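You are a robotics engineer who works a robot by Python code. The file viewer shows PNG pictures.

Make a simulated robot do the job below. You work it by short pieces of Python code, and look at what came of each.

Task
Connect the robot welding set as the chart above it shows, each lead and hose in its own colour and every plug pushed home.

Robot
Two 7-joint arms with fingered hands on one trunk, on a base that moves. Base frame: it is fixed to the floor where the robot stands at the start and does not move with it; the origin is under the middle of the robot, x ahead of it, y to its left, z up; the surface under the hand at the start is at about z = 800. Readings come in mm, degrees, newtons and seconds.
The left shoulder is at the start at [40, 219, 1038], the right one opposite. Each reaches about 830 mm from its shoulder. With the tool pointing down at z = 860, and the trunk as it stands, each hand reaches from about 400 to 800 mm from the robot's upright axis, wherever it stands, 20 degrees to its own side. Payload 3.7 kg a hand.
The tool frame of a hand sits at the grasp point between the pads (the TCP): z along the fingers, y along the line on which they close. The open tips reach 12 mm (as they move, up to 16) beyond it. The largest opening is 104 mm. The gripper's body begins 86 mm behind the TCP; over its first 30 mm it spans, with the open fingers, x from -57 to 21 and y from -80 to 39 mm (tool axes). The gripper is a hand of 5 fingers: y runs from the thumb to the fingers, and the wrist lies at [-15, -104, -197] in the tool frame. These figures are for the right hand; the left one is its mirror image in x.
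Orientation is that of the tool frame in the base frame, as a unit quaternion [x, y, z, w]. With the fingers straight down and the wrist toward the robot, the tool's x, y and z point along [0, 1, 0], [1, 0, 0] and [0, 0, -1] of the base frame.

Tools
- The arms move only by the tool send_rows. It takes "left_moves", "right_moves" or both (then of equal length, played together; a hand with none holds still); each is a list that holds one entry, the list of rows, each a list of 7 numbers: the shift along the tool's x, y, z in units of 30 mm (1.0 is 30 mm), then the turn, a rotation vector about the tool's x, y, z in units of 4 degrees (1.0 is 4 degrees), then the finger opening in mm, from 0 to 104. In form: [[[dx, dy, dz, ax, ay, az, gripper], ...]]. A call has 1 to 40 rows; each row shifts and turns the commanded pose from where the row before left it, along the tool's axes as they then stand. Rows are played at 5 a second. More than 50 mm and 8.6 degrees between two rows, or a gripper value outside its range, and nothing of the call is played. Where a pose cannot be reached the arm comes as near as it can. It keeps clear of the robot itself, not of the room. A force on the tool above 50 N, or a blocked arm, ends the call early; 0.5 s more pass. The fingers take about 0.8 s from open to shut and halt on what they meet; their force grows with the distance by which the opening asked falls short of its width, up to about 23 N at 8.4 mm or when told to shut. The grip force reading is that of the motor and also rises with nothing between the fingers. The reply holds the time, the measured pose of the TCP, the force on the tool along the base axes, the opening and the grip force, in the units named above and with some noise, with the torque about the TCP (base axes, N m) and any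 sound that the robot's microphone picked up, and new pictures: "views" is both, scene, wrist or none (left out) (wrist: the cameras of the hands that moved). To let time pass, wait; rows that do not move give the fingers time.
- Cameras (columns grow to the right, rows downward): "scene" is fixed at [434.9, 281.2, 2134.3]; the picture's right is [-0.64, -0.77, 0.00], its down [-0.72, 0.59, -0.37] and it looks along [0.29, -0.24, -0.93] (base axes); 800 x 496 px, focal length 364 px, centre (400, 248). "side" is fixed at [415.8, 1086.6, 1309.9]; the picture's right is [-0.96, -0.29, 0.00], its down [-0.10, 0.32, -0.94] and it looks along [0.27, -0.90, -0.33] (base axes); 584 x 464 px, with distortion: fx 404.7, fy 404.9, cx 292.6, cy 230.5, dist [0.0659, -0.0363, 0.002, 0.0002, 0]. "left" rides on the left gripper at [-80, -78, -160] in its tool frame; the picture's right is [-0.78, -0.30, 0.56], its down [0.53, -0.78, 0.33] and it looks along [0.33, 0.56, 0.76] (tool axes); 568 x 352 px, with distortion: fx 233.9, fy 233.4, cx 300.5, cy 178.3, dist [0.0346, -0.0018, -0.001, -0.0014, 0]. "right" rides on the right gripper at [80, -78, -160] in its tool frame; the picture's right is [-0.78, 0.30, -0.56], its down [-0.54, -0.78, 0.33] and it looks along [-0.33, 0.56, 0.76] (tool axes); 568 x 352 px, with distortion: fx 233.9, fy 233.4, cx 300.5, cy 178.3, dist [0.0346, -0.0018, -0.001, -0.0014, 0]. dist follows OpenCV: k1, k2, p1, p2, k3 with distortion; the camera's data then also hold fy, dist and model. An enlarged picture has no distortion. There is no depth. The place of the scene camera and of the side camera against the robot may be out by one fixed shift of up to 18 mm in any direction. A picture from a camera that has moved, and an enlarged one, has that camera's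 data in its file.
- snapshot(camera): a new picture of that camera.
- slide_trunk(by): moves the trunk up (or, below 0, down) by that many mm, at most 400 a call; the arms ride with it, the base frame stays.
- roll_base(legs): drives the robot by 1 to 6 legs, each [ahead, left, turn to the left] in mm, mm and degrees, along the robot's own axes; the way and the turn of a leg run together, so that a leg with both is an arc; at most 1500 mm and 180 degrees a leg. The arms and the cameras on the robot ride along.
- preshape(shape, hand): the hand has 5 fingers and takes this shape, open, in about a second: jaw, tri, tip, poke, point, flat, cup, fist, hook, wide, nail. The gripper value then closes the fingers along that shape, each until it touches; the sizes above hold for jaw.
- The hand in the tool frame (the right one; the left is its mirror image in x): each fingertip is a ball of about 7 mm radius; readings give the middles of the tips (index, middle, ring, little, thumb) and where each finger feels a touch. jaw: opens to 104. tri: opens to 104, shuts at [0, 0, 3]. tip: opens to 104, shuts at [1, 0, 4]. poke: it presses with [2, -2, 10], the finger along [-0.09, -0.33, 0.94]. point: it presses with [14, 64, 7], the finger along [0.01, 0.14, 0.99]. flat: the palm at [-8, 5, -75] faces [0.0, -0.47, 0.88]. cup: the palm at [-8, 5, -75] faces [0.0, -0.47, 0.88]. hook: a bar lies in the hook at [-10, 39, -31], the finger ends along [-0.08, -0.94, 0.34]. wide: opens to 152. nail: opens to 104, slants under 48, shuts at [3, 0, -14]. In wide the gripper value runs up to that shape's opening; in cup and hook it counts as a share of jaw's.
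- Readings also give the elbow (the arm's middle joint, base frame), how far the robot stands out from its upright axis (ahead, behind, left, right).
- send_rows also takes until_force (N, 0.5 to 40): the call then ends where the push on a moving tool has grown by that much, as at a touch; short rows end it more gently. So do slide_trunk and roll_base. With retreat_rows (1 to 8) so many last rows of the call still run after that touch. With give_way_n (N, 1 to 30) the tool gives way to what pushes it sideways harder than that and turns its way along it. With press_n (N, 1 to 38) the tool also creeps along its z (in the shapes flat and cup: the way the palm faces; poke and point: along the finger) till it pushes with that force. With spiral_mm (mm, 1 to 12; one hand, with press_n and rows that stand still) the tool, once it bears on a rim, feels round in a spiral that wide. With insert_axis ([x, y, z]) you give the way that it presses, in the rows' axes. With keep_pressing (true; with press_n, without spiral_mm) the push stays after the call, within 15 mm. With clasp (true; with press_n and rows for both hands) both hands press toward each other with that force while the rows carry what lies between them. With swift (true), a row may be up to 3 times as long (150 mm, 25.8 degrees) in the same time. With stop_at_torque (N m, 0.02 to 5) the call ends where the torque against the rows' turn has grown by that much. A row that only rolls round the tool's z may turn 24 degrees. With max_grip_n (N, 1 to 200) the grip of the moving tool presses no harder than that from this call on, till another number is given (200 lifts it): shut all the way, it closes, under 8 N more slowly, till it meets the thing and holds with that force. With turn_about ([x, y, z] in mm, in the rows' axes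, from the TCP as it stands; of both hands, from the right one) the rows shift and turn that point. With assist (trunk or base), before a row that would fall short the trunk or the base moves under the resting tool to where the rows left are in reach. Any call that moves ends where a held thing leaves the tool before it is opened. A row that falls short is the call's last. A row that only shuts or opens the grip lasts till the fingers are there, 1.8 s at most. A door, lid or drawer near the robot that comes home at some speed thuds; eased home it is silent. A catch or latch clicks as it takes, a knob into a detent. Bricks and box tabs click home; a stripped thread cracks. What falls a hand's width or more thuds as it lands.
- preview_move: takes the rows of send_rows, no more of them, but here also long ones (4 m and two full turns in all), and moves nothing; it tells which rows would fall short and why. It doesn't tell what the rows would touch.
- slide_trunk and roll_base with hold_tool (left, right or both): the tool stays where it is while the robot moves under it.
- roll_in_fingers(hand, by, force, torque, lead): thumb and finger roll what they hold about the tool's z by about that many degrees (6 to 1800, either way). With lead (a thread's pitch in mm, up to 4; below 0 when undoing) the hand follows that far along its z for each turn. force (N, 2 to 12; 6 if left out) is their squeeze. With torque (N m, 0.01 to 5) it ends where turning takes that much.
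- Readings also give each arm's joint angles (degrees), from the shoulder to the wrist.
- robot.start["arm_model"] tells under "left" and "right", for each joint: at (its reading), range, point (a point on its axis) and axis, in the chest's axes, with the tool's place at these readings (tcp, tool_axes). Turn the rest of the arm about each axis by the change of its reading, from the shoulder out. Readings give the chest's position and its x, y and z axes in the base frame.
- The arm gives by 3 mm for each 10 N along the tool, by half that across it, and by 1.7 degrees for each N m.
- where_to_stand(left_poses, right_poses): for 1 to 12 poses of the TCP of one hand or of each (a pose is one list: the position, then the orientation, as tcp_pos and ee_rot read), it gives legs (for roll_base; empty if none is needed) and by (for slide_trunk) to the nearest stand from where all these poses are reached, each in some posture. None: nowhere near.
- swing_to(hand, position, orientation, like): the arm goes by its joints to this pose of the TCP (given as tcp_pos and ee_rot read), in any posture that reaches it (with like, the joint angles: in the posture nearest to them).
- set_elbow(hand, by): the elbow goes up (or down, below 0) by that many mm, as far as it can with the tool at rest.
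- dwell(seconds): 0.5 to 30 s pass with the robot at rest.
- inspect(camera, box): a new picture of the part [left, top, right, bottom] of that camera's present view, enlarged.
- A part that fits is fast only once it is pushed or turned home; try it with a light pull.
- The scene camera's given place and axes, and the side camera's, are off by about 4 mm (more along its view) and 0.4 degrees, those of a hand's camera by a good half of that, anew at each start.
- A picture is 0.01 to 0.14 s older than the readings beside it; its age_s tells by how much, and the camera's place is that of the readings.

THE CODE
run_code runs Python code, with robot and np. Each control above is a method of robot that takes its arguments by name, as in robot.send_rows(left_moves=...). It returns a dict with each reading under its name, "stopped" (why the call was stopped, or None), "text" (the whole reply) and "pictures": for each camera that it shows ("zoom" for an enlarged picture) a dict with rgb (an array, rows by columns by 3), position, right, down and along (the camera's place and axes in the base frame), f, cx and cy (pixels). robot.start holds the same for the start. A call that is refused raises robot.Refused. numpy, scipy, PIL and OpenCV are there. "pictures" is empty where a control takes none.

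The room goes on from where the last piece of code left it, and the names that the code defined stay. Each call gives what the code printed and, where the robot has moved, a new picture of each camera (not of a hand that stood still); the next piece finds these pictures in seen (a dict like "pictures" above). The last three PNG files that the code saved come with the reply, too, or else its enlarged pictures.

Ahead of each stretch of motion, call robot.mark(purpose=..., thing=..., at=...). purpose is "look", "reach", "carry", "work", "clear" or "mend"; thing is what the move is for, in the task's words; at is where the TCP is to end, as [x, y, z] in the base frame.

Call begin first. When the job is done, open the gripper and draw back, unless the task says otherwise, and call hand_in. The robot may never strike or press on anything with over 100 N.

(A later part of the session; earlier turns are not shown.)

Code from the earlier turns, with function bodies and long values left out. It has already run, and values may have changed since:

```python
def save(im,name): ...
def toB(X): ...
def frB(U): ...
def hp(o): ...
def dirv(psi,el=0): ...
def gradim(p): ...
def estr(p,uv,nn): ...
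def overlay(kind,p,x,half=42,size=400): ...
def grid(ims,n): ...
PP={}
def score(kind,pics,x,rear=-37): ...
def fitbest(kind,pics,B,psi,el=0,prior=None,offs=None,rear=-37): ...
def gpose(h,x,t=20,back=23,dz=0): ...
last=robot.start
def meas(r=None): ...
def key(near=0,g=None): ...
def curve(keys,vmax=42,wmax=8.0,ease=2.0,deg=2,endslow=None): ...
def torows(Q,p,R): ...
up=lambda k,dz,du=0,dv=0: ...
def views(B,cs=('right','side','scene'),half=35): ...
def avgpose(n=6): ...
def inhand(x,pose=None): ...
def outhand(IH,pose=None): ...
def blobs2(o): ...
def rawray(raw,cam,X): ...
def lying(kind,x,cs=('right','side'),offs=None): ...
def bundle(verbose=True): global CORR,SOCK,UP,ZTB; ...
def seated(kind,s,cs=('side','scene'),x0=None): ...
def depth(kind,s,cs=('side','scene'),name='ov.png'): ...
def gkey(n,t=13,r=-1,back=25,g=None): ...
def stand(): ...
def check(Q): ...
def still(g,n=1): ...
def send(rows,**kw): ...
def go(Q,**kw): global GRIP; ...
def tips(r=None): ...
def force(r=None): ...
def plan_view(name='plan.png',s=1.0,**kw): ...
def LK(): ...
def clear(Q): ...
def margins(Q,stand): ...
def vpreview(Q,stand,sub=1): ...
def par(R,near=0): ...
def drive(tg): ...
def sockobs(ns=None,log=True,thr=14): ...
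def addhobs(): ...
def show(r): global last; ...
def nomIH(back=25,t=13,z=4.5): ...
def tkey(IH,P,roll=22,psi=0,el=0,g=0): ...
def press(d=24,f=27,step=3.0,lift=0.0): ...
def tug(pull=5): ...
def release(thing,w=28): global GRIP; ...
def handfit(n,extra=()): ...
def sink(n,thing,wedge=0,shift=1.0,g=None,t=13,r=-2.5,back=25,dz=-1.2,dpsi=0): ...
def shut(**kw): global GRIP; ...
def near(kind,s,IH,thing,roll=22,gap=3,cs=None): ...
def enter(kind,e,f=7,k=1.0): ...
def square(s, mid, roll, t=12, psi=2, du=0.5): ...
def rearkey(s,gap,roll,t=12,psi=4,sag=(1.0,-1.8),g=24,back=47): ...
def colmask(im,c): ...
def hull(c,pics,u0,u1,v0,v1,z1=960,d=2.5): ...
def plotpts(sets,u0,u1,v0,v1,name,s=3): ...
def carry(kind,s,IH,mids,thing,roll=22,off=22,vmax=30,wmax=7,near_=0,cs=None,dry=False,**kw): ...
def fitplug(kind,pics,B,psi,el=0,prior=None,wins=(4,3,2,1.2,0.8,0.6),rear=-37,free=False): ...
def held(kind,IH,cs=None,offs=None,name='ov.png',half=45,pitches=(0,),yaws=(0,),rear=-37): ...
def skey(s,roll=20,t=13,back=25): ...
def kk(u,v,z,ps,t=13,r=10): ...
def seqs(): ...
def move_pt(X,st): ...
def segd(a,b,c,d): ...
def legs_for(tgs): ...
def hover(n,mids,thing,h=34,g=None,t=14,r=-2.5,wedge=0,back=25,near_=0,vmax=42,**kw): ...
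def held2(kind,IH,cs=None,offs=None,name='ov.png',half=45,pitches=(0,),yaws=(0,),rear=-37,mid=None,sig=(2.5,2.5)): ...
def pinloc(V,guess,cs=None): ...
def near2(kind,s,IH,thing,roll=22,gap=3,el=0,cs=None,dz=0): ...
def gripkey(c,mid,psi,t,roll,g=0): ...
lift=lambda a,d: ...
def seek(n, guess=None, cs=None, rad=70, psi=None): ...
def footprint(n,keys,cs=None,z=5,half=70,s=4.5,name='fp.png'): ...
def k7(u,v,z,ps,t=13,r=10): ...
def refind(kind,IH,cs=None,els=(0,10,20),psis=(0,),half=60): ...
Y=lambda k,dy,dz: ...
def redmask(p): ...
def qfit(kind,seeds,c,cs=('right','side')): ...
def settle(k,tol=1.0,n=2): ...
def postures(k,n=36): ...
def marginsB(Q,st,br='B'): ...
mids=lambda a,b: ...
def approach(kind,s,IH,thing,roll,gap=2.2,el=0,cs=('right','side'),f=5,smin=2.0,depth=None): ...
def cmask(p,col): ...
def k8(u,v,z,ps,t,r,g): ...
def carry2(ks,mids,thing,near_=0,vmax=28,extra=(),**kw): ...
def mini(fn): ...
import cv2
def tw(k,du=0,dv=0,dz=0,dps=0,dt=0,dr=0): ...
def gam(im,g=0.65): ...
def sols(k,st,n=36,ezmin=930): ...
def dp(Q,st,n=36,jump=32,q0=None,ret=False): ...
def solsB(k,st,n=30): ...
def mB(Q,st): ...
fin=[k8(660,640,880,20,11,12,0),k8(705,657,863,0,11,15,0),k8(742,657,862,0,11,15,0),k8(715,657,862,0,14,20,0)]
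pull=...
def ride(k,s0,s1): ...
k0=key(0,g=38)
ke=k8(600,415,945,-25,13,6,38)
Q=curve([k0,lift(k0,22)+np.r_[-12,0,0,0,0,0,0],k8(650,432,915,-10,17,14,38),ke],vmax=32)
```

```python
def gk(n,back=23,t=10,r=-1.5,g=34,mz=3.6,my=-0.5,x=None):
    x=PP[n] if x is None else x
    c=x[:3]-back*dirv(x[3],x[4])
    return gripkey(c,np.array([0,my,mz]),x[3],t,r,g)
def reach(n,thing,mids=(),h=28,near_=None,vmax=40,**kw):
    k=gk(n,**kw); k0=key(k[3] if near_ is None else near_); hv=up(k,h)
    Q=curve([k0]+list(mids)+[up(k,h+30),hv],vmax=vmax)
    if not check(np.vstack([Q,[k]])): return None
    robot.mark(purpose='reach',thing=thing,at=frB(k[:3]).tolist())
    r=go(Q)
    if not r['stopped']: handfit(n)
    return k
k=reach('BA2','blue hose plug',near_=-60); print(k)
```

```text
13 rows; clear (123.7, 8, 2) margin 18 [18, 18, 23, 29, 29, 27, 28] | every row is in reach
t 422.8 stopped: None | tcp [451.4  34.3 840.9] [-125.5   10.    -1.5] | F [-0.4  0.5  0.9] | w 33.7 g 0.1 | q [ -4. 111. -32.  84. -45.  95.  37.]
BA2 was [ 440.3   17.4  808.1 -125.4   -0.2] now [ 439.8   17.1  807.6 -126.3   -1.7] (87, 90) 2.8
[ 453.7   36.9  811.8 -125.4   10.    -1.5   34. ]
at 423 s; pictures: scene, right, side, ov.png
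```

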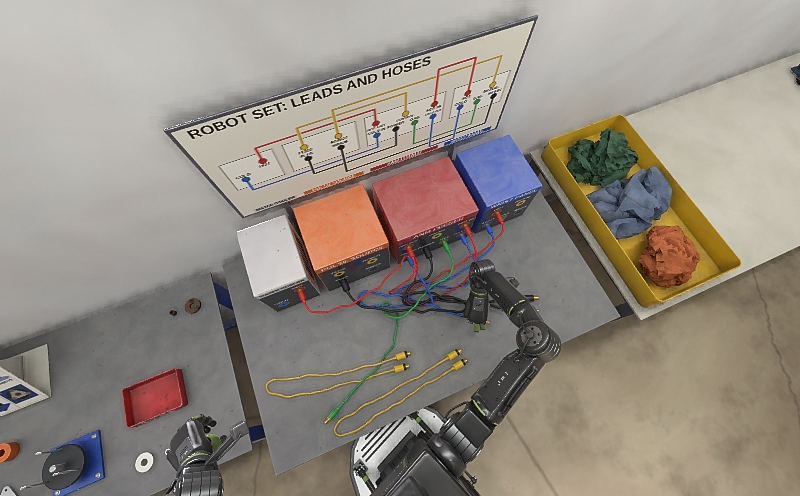

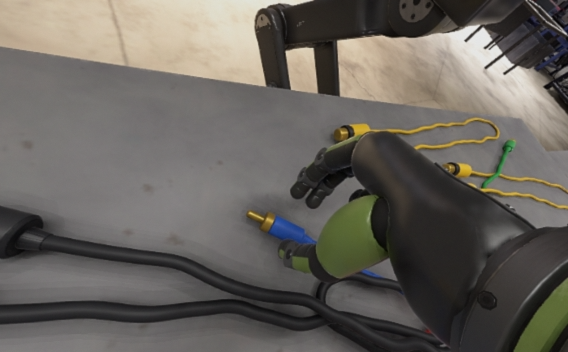

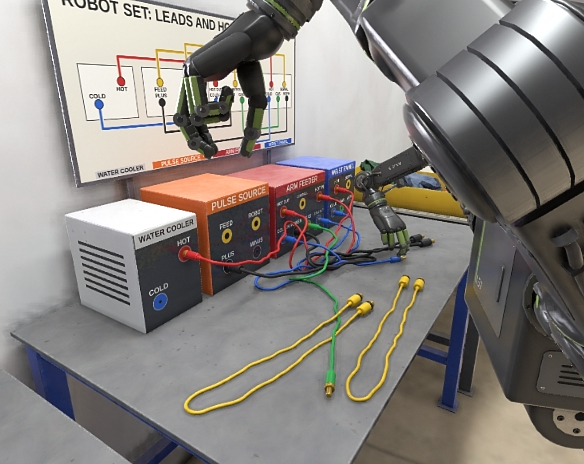

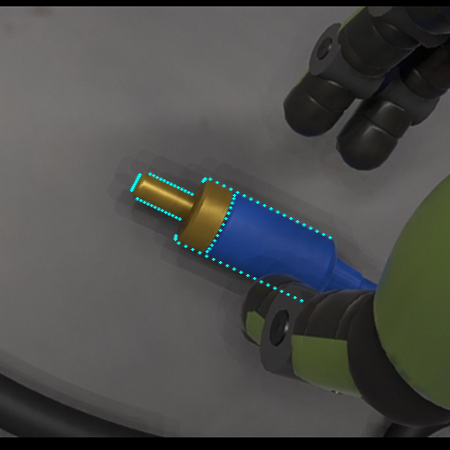

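```python
def take(n,thing,back=23,t=10,r=-1.5,g=30,mz=3.6,zax=None,fg=15,cs=('right',),my=-0.5):
    x=PP[n].copy(); kind=n[0]
    if zax is not None: x[2]=zax; x[4]=0
    k=gk(n,back=back,t=t,r=r,g=g,mz=mz,x=x,my=my); k0=key(k[3])
    robot.mark(purpose='reach',thing=thing,at=frB(k[:3]).tolist())
    go(list(curve([k0,up(k,min(14,(k0[2]-k[2])/2)),k],vmax=14,ease=1.5)))
    kc=key(k[3],g=0); e_=k[:3]-kc[:3]; print('aim',k,'off',e_)
    if np.abs(e_).max()>0.9: kc[:3]+=e_
    go([kc]*4,max_grip_n=fg); tips()
    return held2(kind,inhand(x),cs=cs,offs=[(0,0,0)],pitches=(0,4,-4))[:2]
xh,IH=take('BA2','blue hose plug',zax=808.3)
T=np.array(last['right_fingertips'])[[0,1,4]]
gap=(T[0,1]+T[1,1])/2-T[2,1]; print('tip gap',gap)
if 20<gap<32 and abs(IH[0][1])<5:
    k0=key(-125,g=0)
    ke=k8(355,-135,832,-120,10,-1,0)
    r=carry2(ke,[up(k0,10,-8,-11),k8(405,-40,828,-123,10,-1,0)],'blue hose, draw its slack out',near_=-125,vmax=22)
    xh,IH=held2('B',IH,cs=('right',),offs=[(0,0,0)],pitches=(0,6,-6))[:2]
    plan_view('plan.png',1.3,u0=230,v0=-430,v1=830)
```

```text
t 424.0 stopped: None | tcp [455.4  38.  813.2] [-126.2   10.1   -1.6] | F [-0.4 -0.3  2.8] | w 31.4 g 0.1 | q [ -8. 107. -29.  82. -48.  94.  39.]
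   > right_touch: [-, [-13.5, 19.7, 11.1], -, -, [-6.3, -24.0, 11.3]]
aim [ 453.4   36.4  811.9 -126.3   10.    -1.5   30. ] off [-2.  -1.6 -1.3]
t 425.2 stopped: None | tcp [451.7  37.3 813.3] [-126.4    9.9   -1.6] | F [-0.3  1.3  7.1] | w 14.2 g 13.2 | q [ -7. 107. -30.  82. -47.  94.  38.]
   > right_mean force: [0.34, 1.42, 8.29]
   > right_touch: [[8.6, 6.3, 3.2], [-12.0, 10.2, 10.4], -, -, [-3.2, -16.5, 9.4]]
tips z [811.  809.5 810. ] tool [[9.2, 11.7, 4.3], [-9.0, 13.1, 2.7], [0.1, -16.8, 2.9]]
held [ 439.7   17.8  806.5 -125.7   -1.8] (88, 89) 2.71 hand off [ 0.  -0.   0.1] in hand [21.3 -2.  10.6] pitch 11.6 yaw -0.7 mid [ 0.  -1.8  6.2]
tip gap 29.2
11 rows; clear (133.5, 0, 2) margin 28 [28, 28, 32, 33, 34, 34] | every row is in reach
path clearance (133.5, 0, 2) aim [ 355. -135.  832. -120.   10.   -1.    0.]
t 427.9 stopped: None | tcp [ 358.9 -134.6  828. ] [-119.9   10.1   -0.8] | F [ 3.5  4.7 -1.5] | w 11.4 g 15.4 | q [  5. 114. -68.  68. -45.  90.   0.]
   > right_touch: [[8.1, 5.2, 2.9], [-8.2, 7.8, 3.2], -, -, [-1.6, -9.7, 3.0]]
tips z [825.9 823.6 824. ] tool [[7.6, 11.2, 3.6], [-7.6, 12.2, 3.3], [-0.6, -14.9, 3.7]]
held [ 348.6 -153.4  822.5 -117.7   -0.8] (88, 90) 2.73 hand off [ 0.1 -0.1 -0. ] in hand [20.1 -0.5  9.2] pitch 10.8 yaw -2.2 mid [0.  0.3 5.4]
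at 428 s; pictures: scene, right, side, ov.png, plan.png
```

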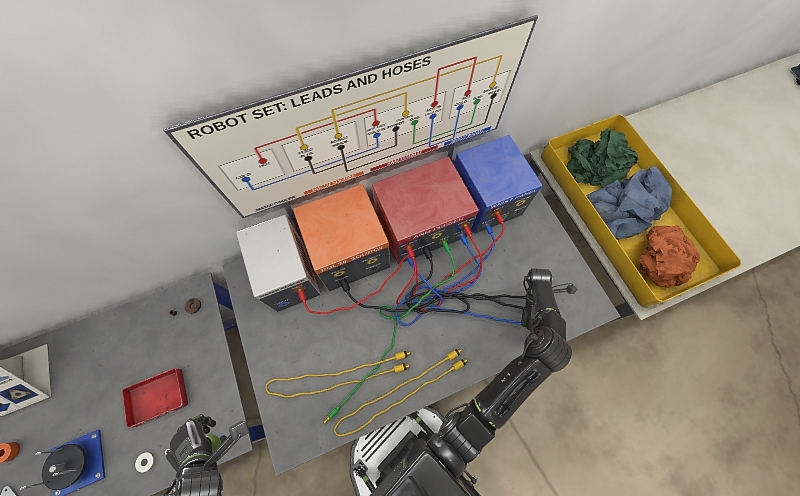

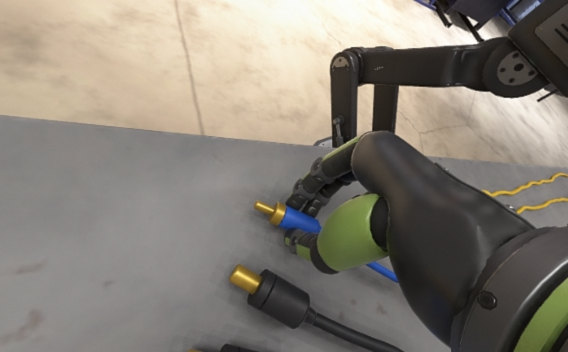

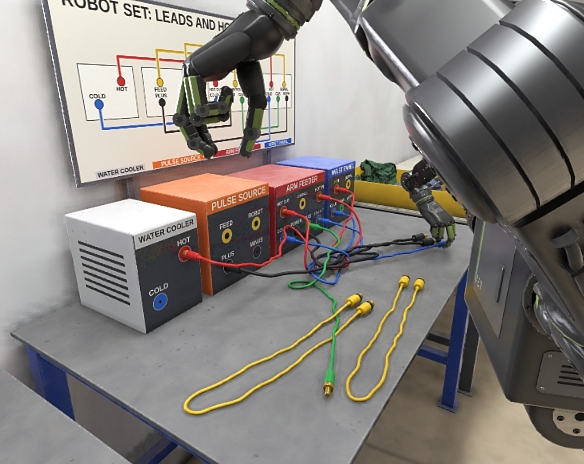

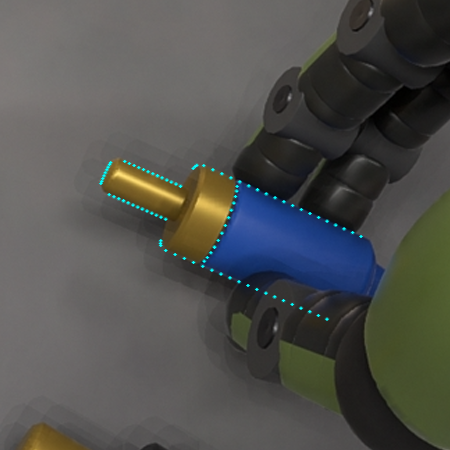

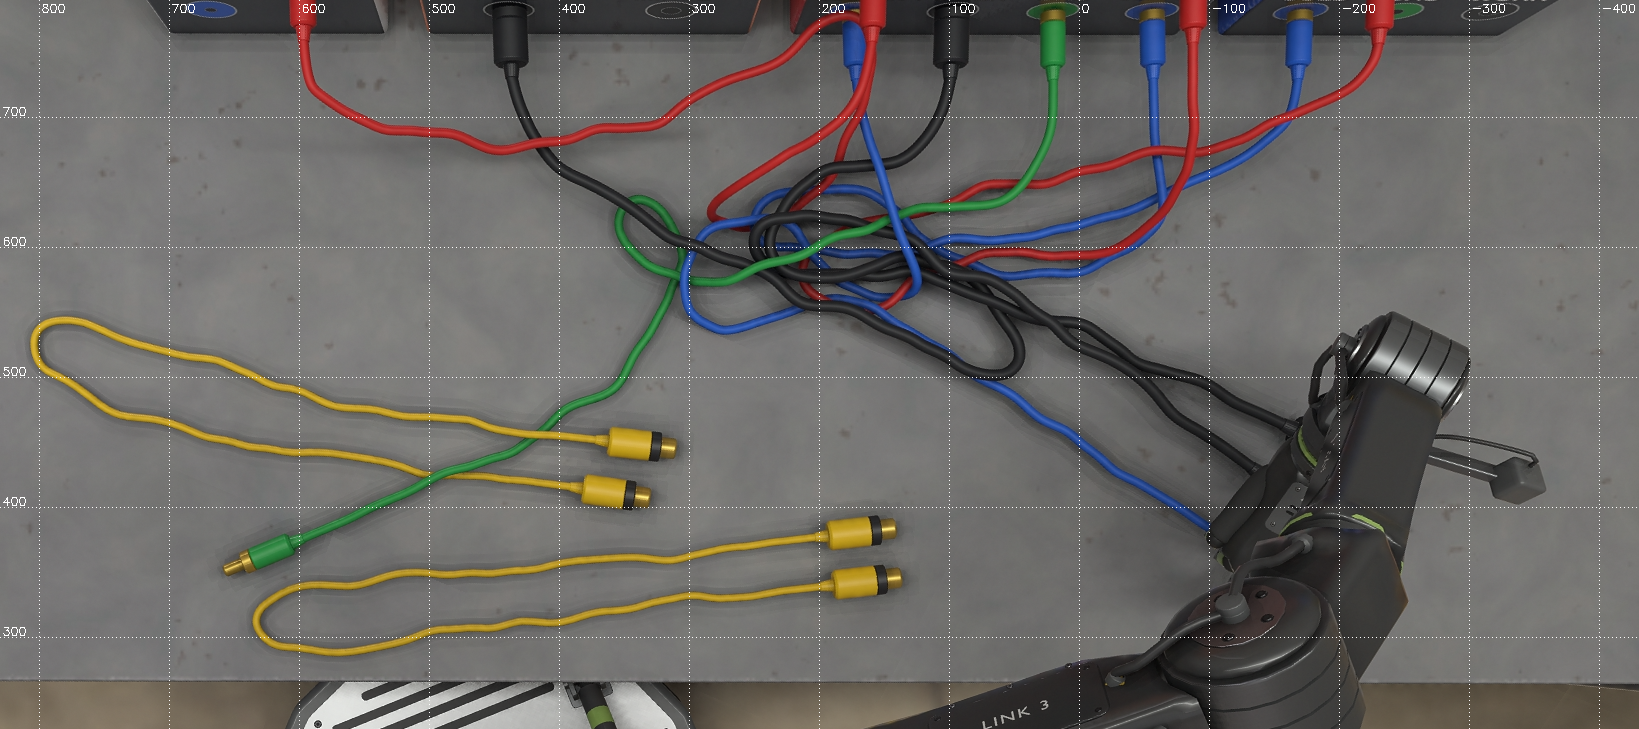

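```python
p=robot.snapshot(camera='scene')['pictures']['scene']
a=robot.inspect(camera='scene',box=[375,262,475,335])['pictures']['zoom']['rgb']
b=robot.inspect(camera='side',box=[275,225,375,300])['pictures']['zoom']['rgb']
save(cv2.resize(gam(a),None,fx=2,fy=2,interpolation=cv2.INTER_CUBIC),'a.png'); save(cv2.resize(gam(b),None,fx=2.4,fy=2.4,interpolation=cv2.INTER_CUBIC),'b.png')
```

```text
at 428 s; pictures: a.png, b.png
```

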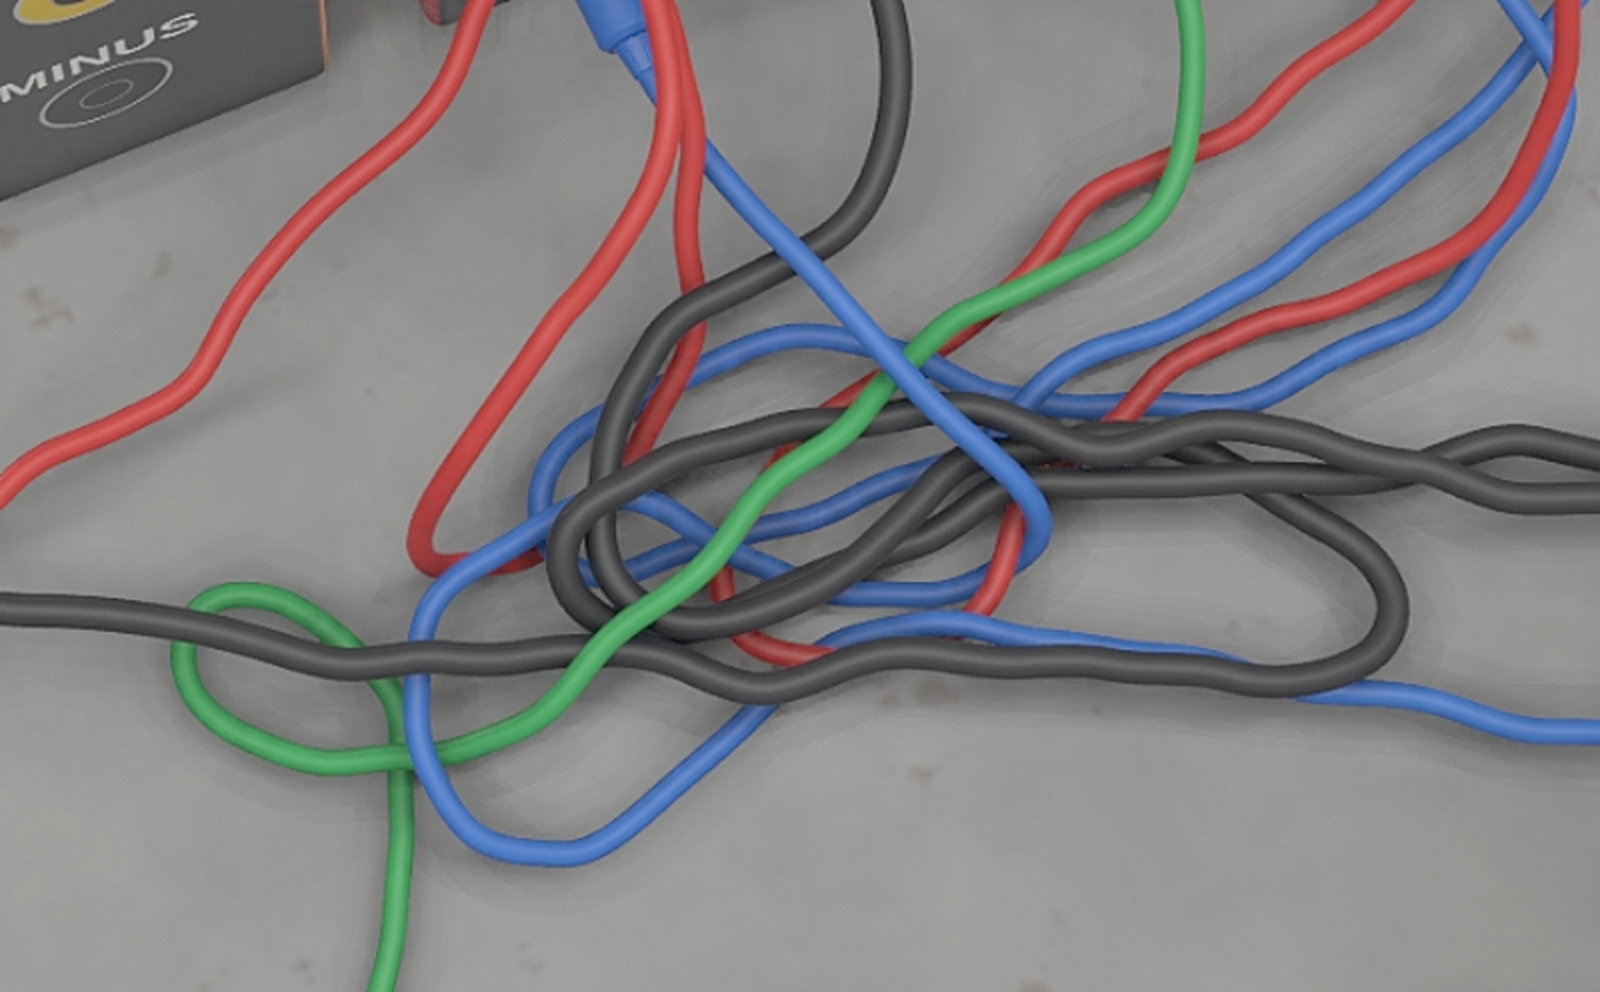

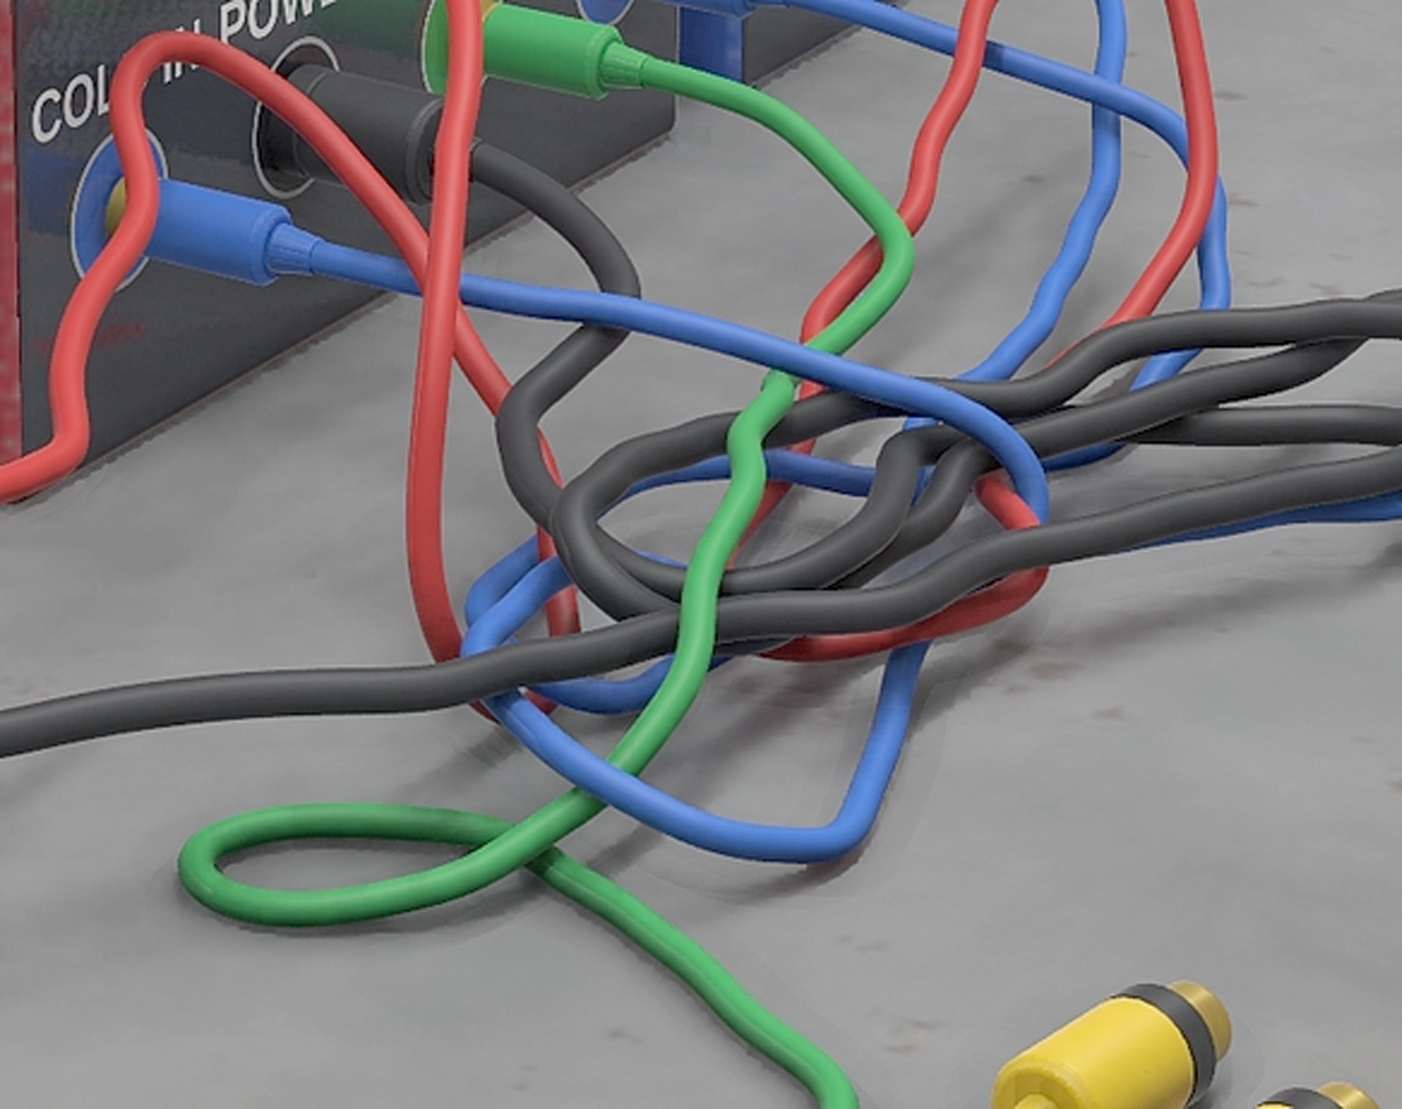

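```python
Vx=views(np.array([556,190,815.]),cs=('scene','side'),half=75)
ims=[]
for c_ in Vx:
    im=gam(Vx[c_]['rgb']); print(c_,im.shape,toB(Vx[c_]['position']))
    save(cv2.resize(im,None,fx=2,fy=2,interpolation=cv2.INTER_CUBIC),c_+'_z.png')
```

```text
scene (496, 800, 3) [ 340.4  395.  2126.9]
side (462, 584, 3) [  93.7 1159.7 1301.4]
at 428 s; pictures: scene_z.png, side_z.png
```

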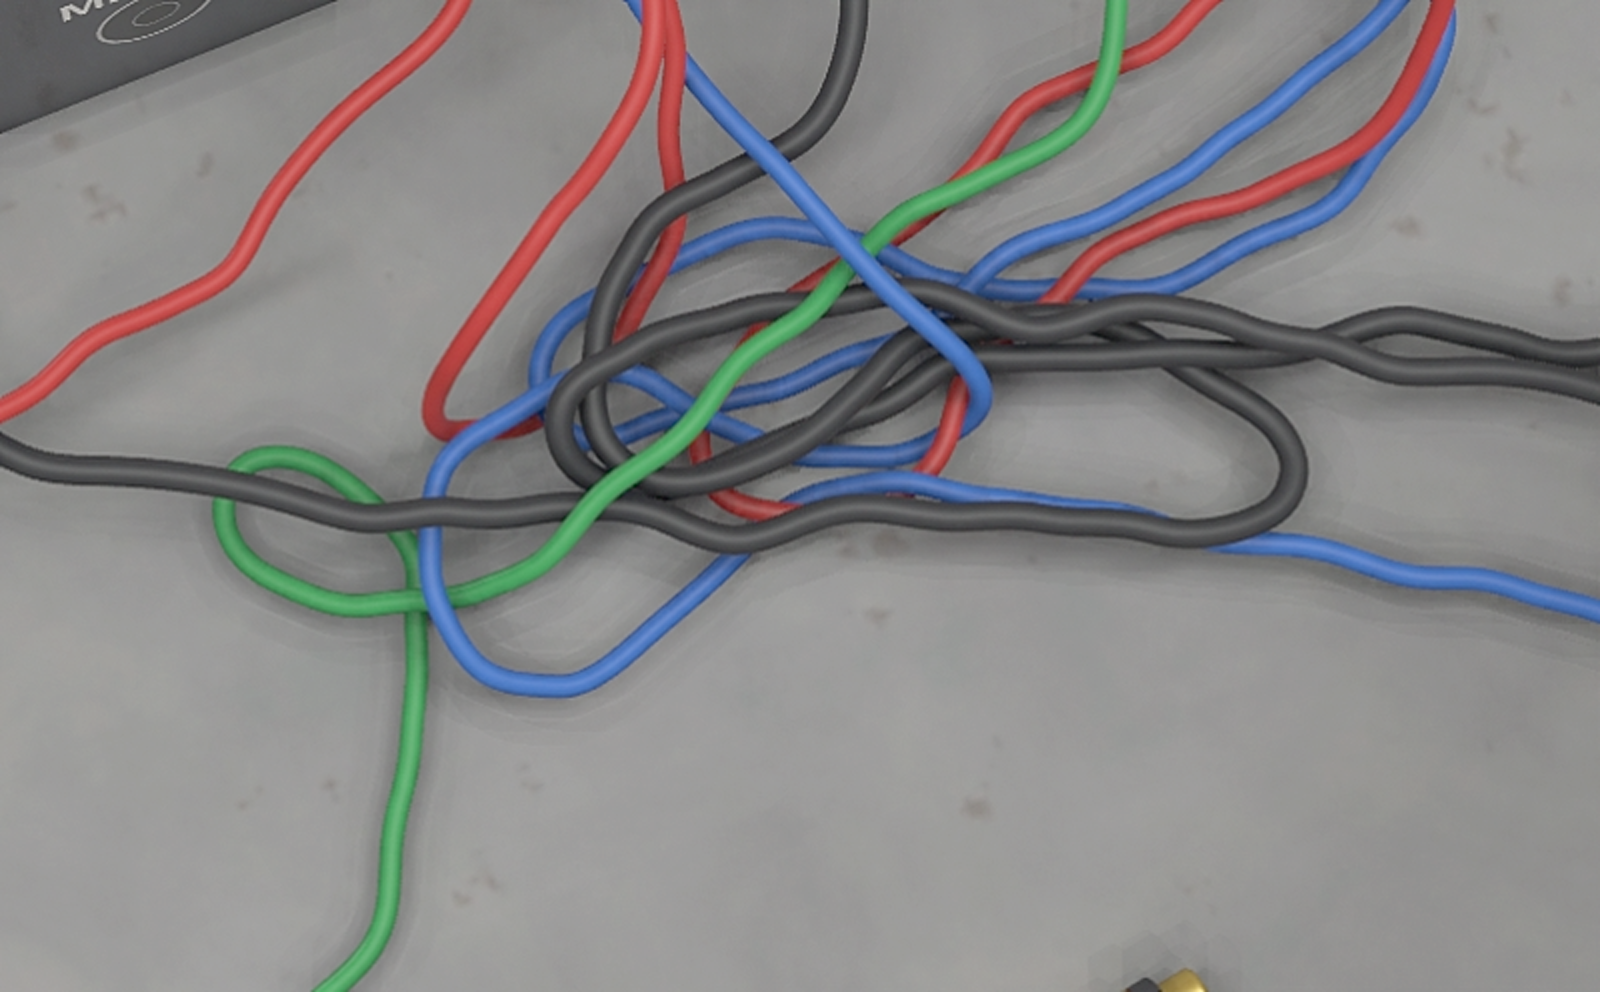

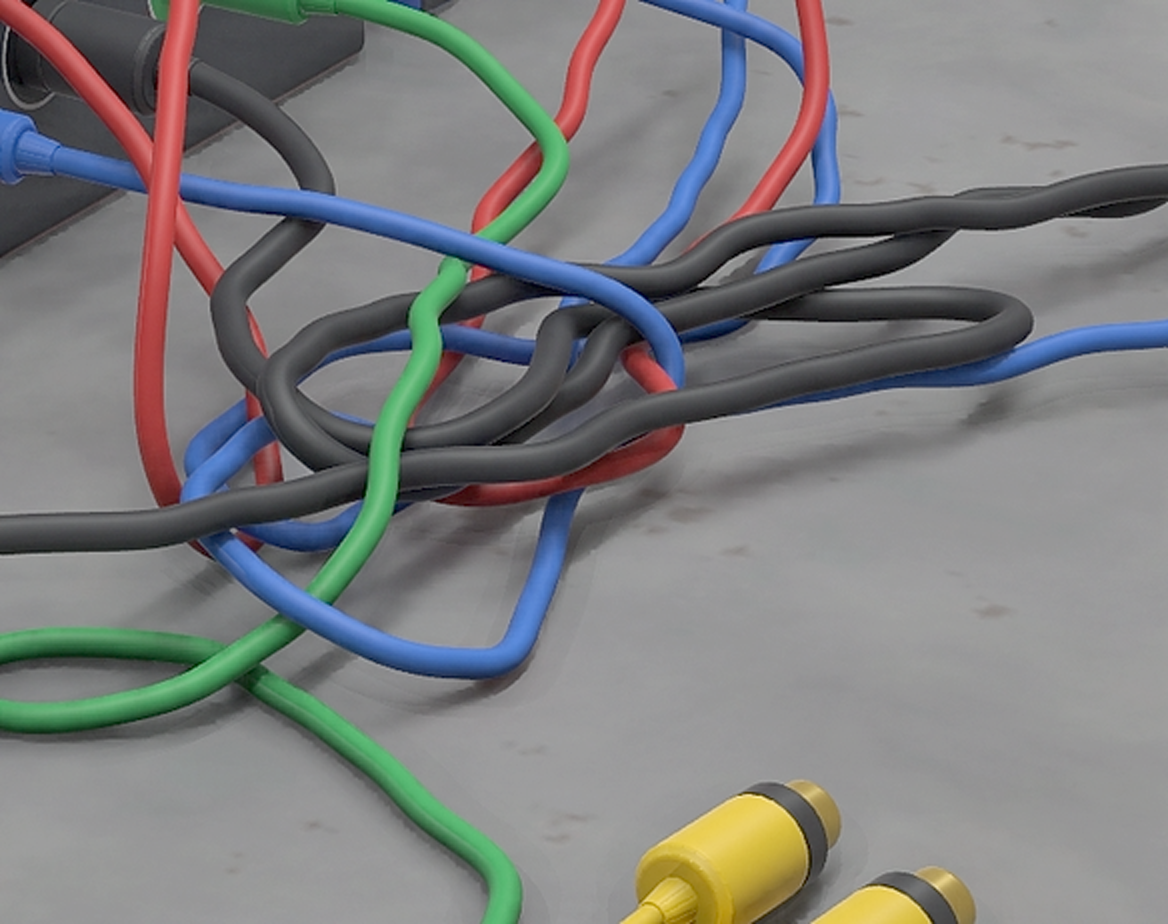

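```python
k0=key(-120,g=0)
k1=k8(225,-190,836,-131,10,-1,0); k2=k8(100,-235,842,-138,10,-1,0)
Qa=curve([k0,k8(290,-165,832,-126,10,-1,0),k1],vmax=12,wmax=6,ease=1)
ret=[k8(160,-260,880,-95,10,0,0),k8(330,-170,940,-40,10,3,0),k8(505,150,950,-5,11,8,0)]
Qall=np.vstack([Qa,curve([k1,k2]),curve([k2]+ret)])
ok=check(Qall); print(mB([k1,k2]+ret,stand()))
robot.mark(purpose='carry',thing='blue hose, draw its slack out',at=frB(k2[:3]).tolist())
r=go(Qa,until_force=4.5); tips()
xh,IH=held2('B',IH,cs=('right',),offs=[(0,0,0)],pitches=(0,6,-6))[:2]
def pile(c=(556,190,815.),half=85):
    Vx=views(np.array(c,float),cs=('scene','side'),half=half)
    a=cv2.resize(gam(Vx['scene']['rgb']),None,fx=1.35,fy=1.35,interpolation=cv2.INTER_CUBIC); b=cv2.resize(gam(Vx['side']['rgb']),(int(584*a.shape[0]/463),a.shape[0]),interpolation=cv2.INTER_CUBIC)
    save(np.hstack([a,b]),'pile.png')
pile()
```

```text
41 rows; clear (209.6, 40, 0) margin 13 [34, 36, 36, 36, 35, 35, 34, 35, 24, 25, 37, 48, 54, 53, 43, 34, 24, 17, 14, 13, 14] | every row is in reach
[32, 17, 30, 2, 14]
t 434.2 stopped: None | tcp [ 223.4 -190.3  836.1] [-130.7    9.7   -0.9] | F [ 2.9  4.  -0.1] | w 10.1 g 15.1 | q [  16.  117. -102.   65.  -31.   84.  -16.]
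   > right_touch: [[9.3, 7.0, 4.0], [-9.8, 7.2, 3.1], -, -, [0.3, -10.2, 3.2]]
tips z [834.1 831.4 833.2] tool [[9.4, 11.2, 3.8], [-9.8, 12.5, 3.3], [-0.6, -15.5, 2.6]]
held [ 209.  -206.7  828.5 -130.3   -2.8] (85, 87) 2.67 hand off [-0.  -0.   0.1] in hand [20.2  0.1 11.1] pitch 12.4 yaw -0.5 mid [0.  0.3 6.7]
at 434 s; pictures: scene, right, side, ov.png, pile.png
```

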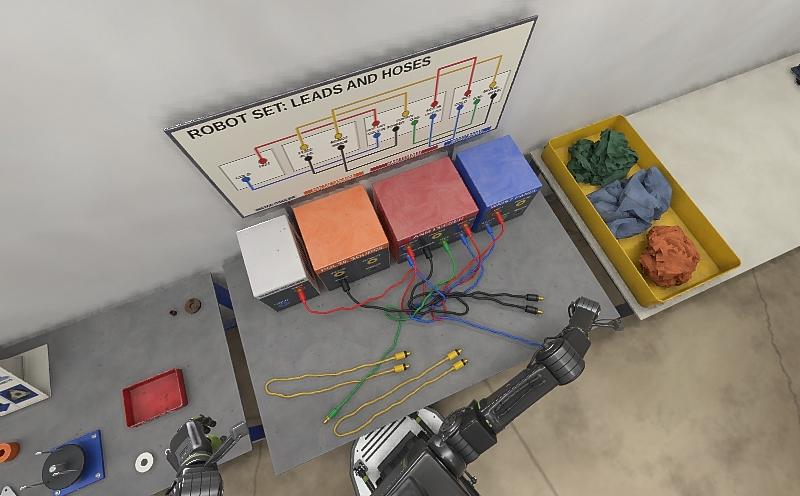

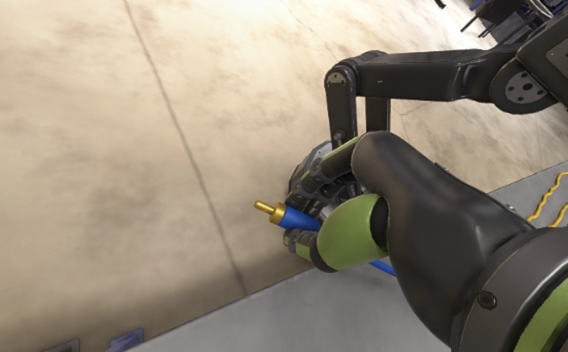

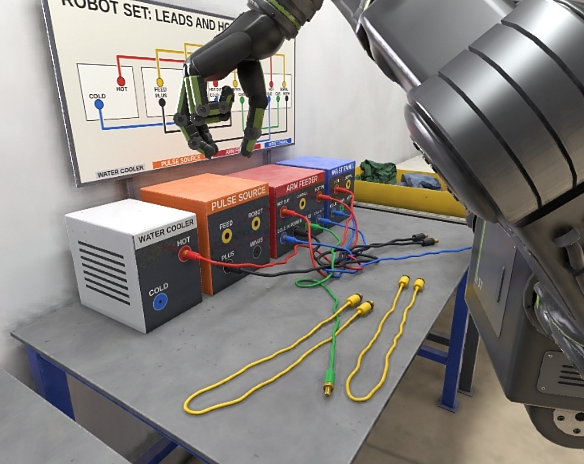

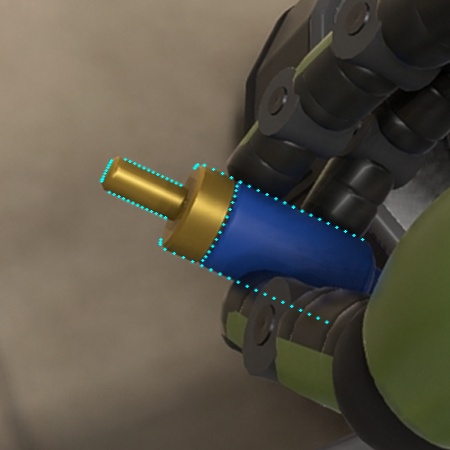

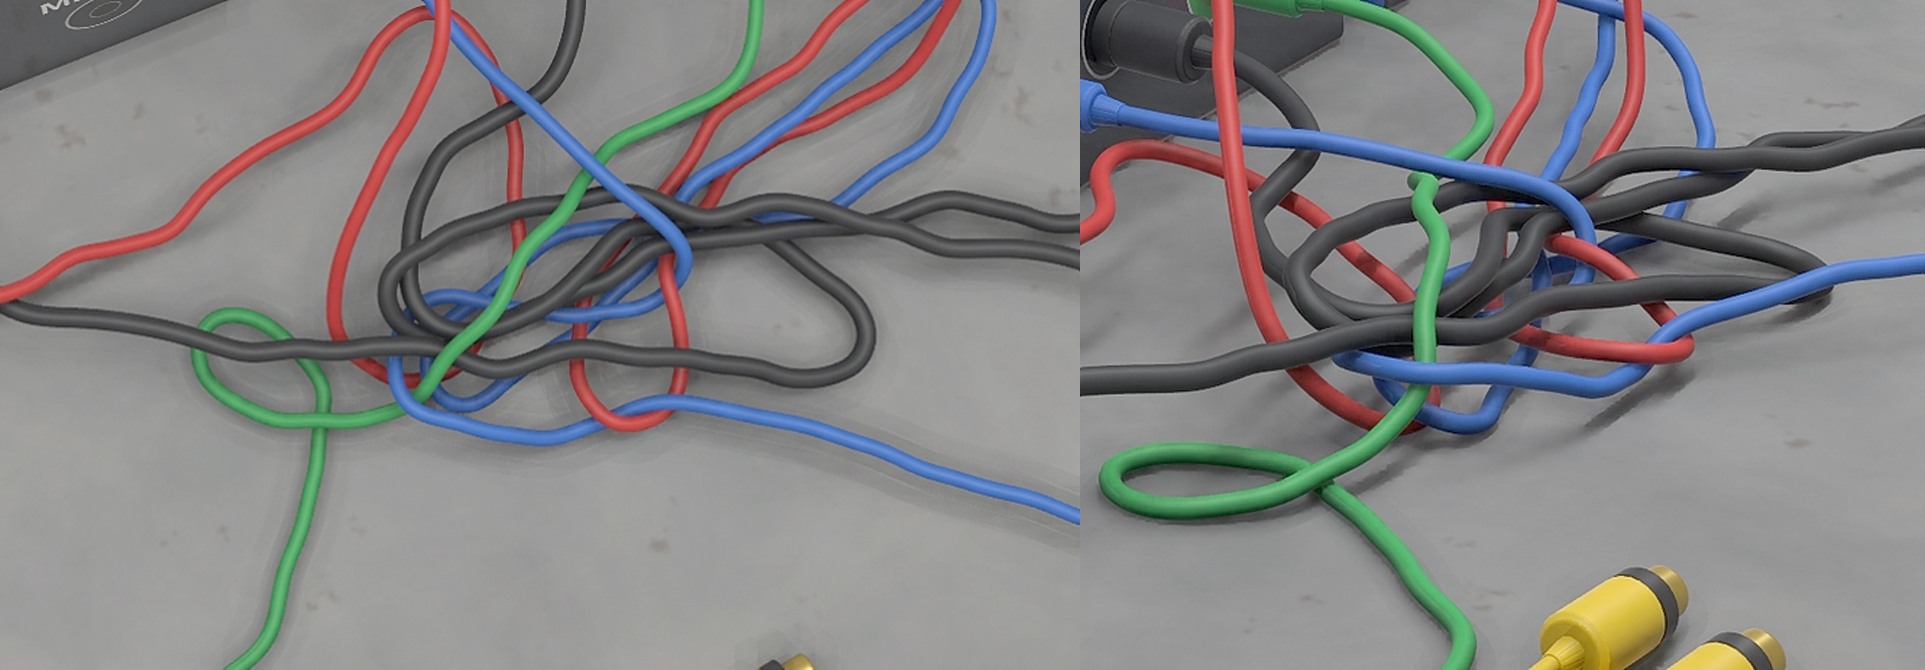

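```python
k0=key(-130,g=0)
k2=k8(115,-255,842,-134,10,-1,0)
Qa=curve([k0,k2],vmax=12,wmax=6,ease=1)
check(Qa)
r=go(Qa,until_force=4.5); tips()
xh,IH=held2('B',IH,cs=('right',),offs=[(0,0,0)],pitches=(0,6,-6))[:2]
pile()
plan_view('plan.png',1.3,u0=230,v0=-430,v1=830)
```

```text
12 rows; clear (368.4, 0, 2) margin 22 [34, 35, 33, 31, 27, 22] | every row is in reach
t 439.7 stopped: None | tcp [ 114.4 -254.9  841.3] [-133.9    9.9   -1.1] | F [2.9 2.5 0.1] | w 11.0 g 15.6 | q [  40.  110. -143.   41.  -21.   89.  -35.]
   > right_touch: [[8.1, 7.0, 4.3], [-9.4, 7.1, 3.1], -, -, [-1.4, -9.2, 3.0]]
tips z [838.7 836.8 837.7] tool [[8.4, 11.9, 4.3], [-8.8, 11.7, 3.3], [-0.9, -14.7, 3.2]]
held [ 100.3 -268.6  833.8 -133.3   -2.2] (85, 86) 2.67 hand off [ 0. -0.  0.] in hand [18.   0.6 10.8] pitch 12.1 yaw -0.6 mid [0.  0.8 6.9]
at 445 s; pictures: scene, right, side, ov.png, pile.png, plan.png
```

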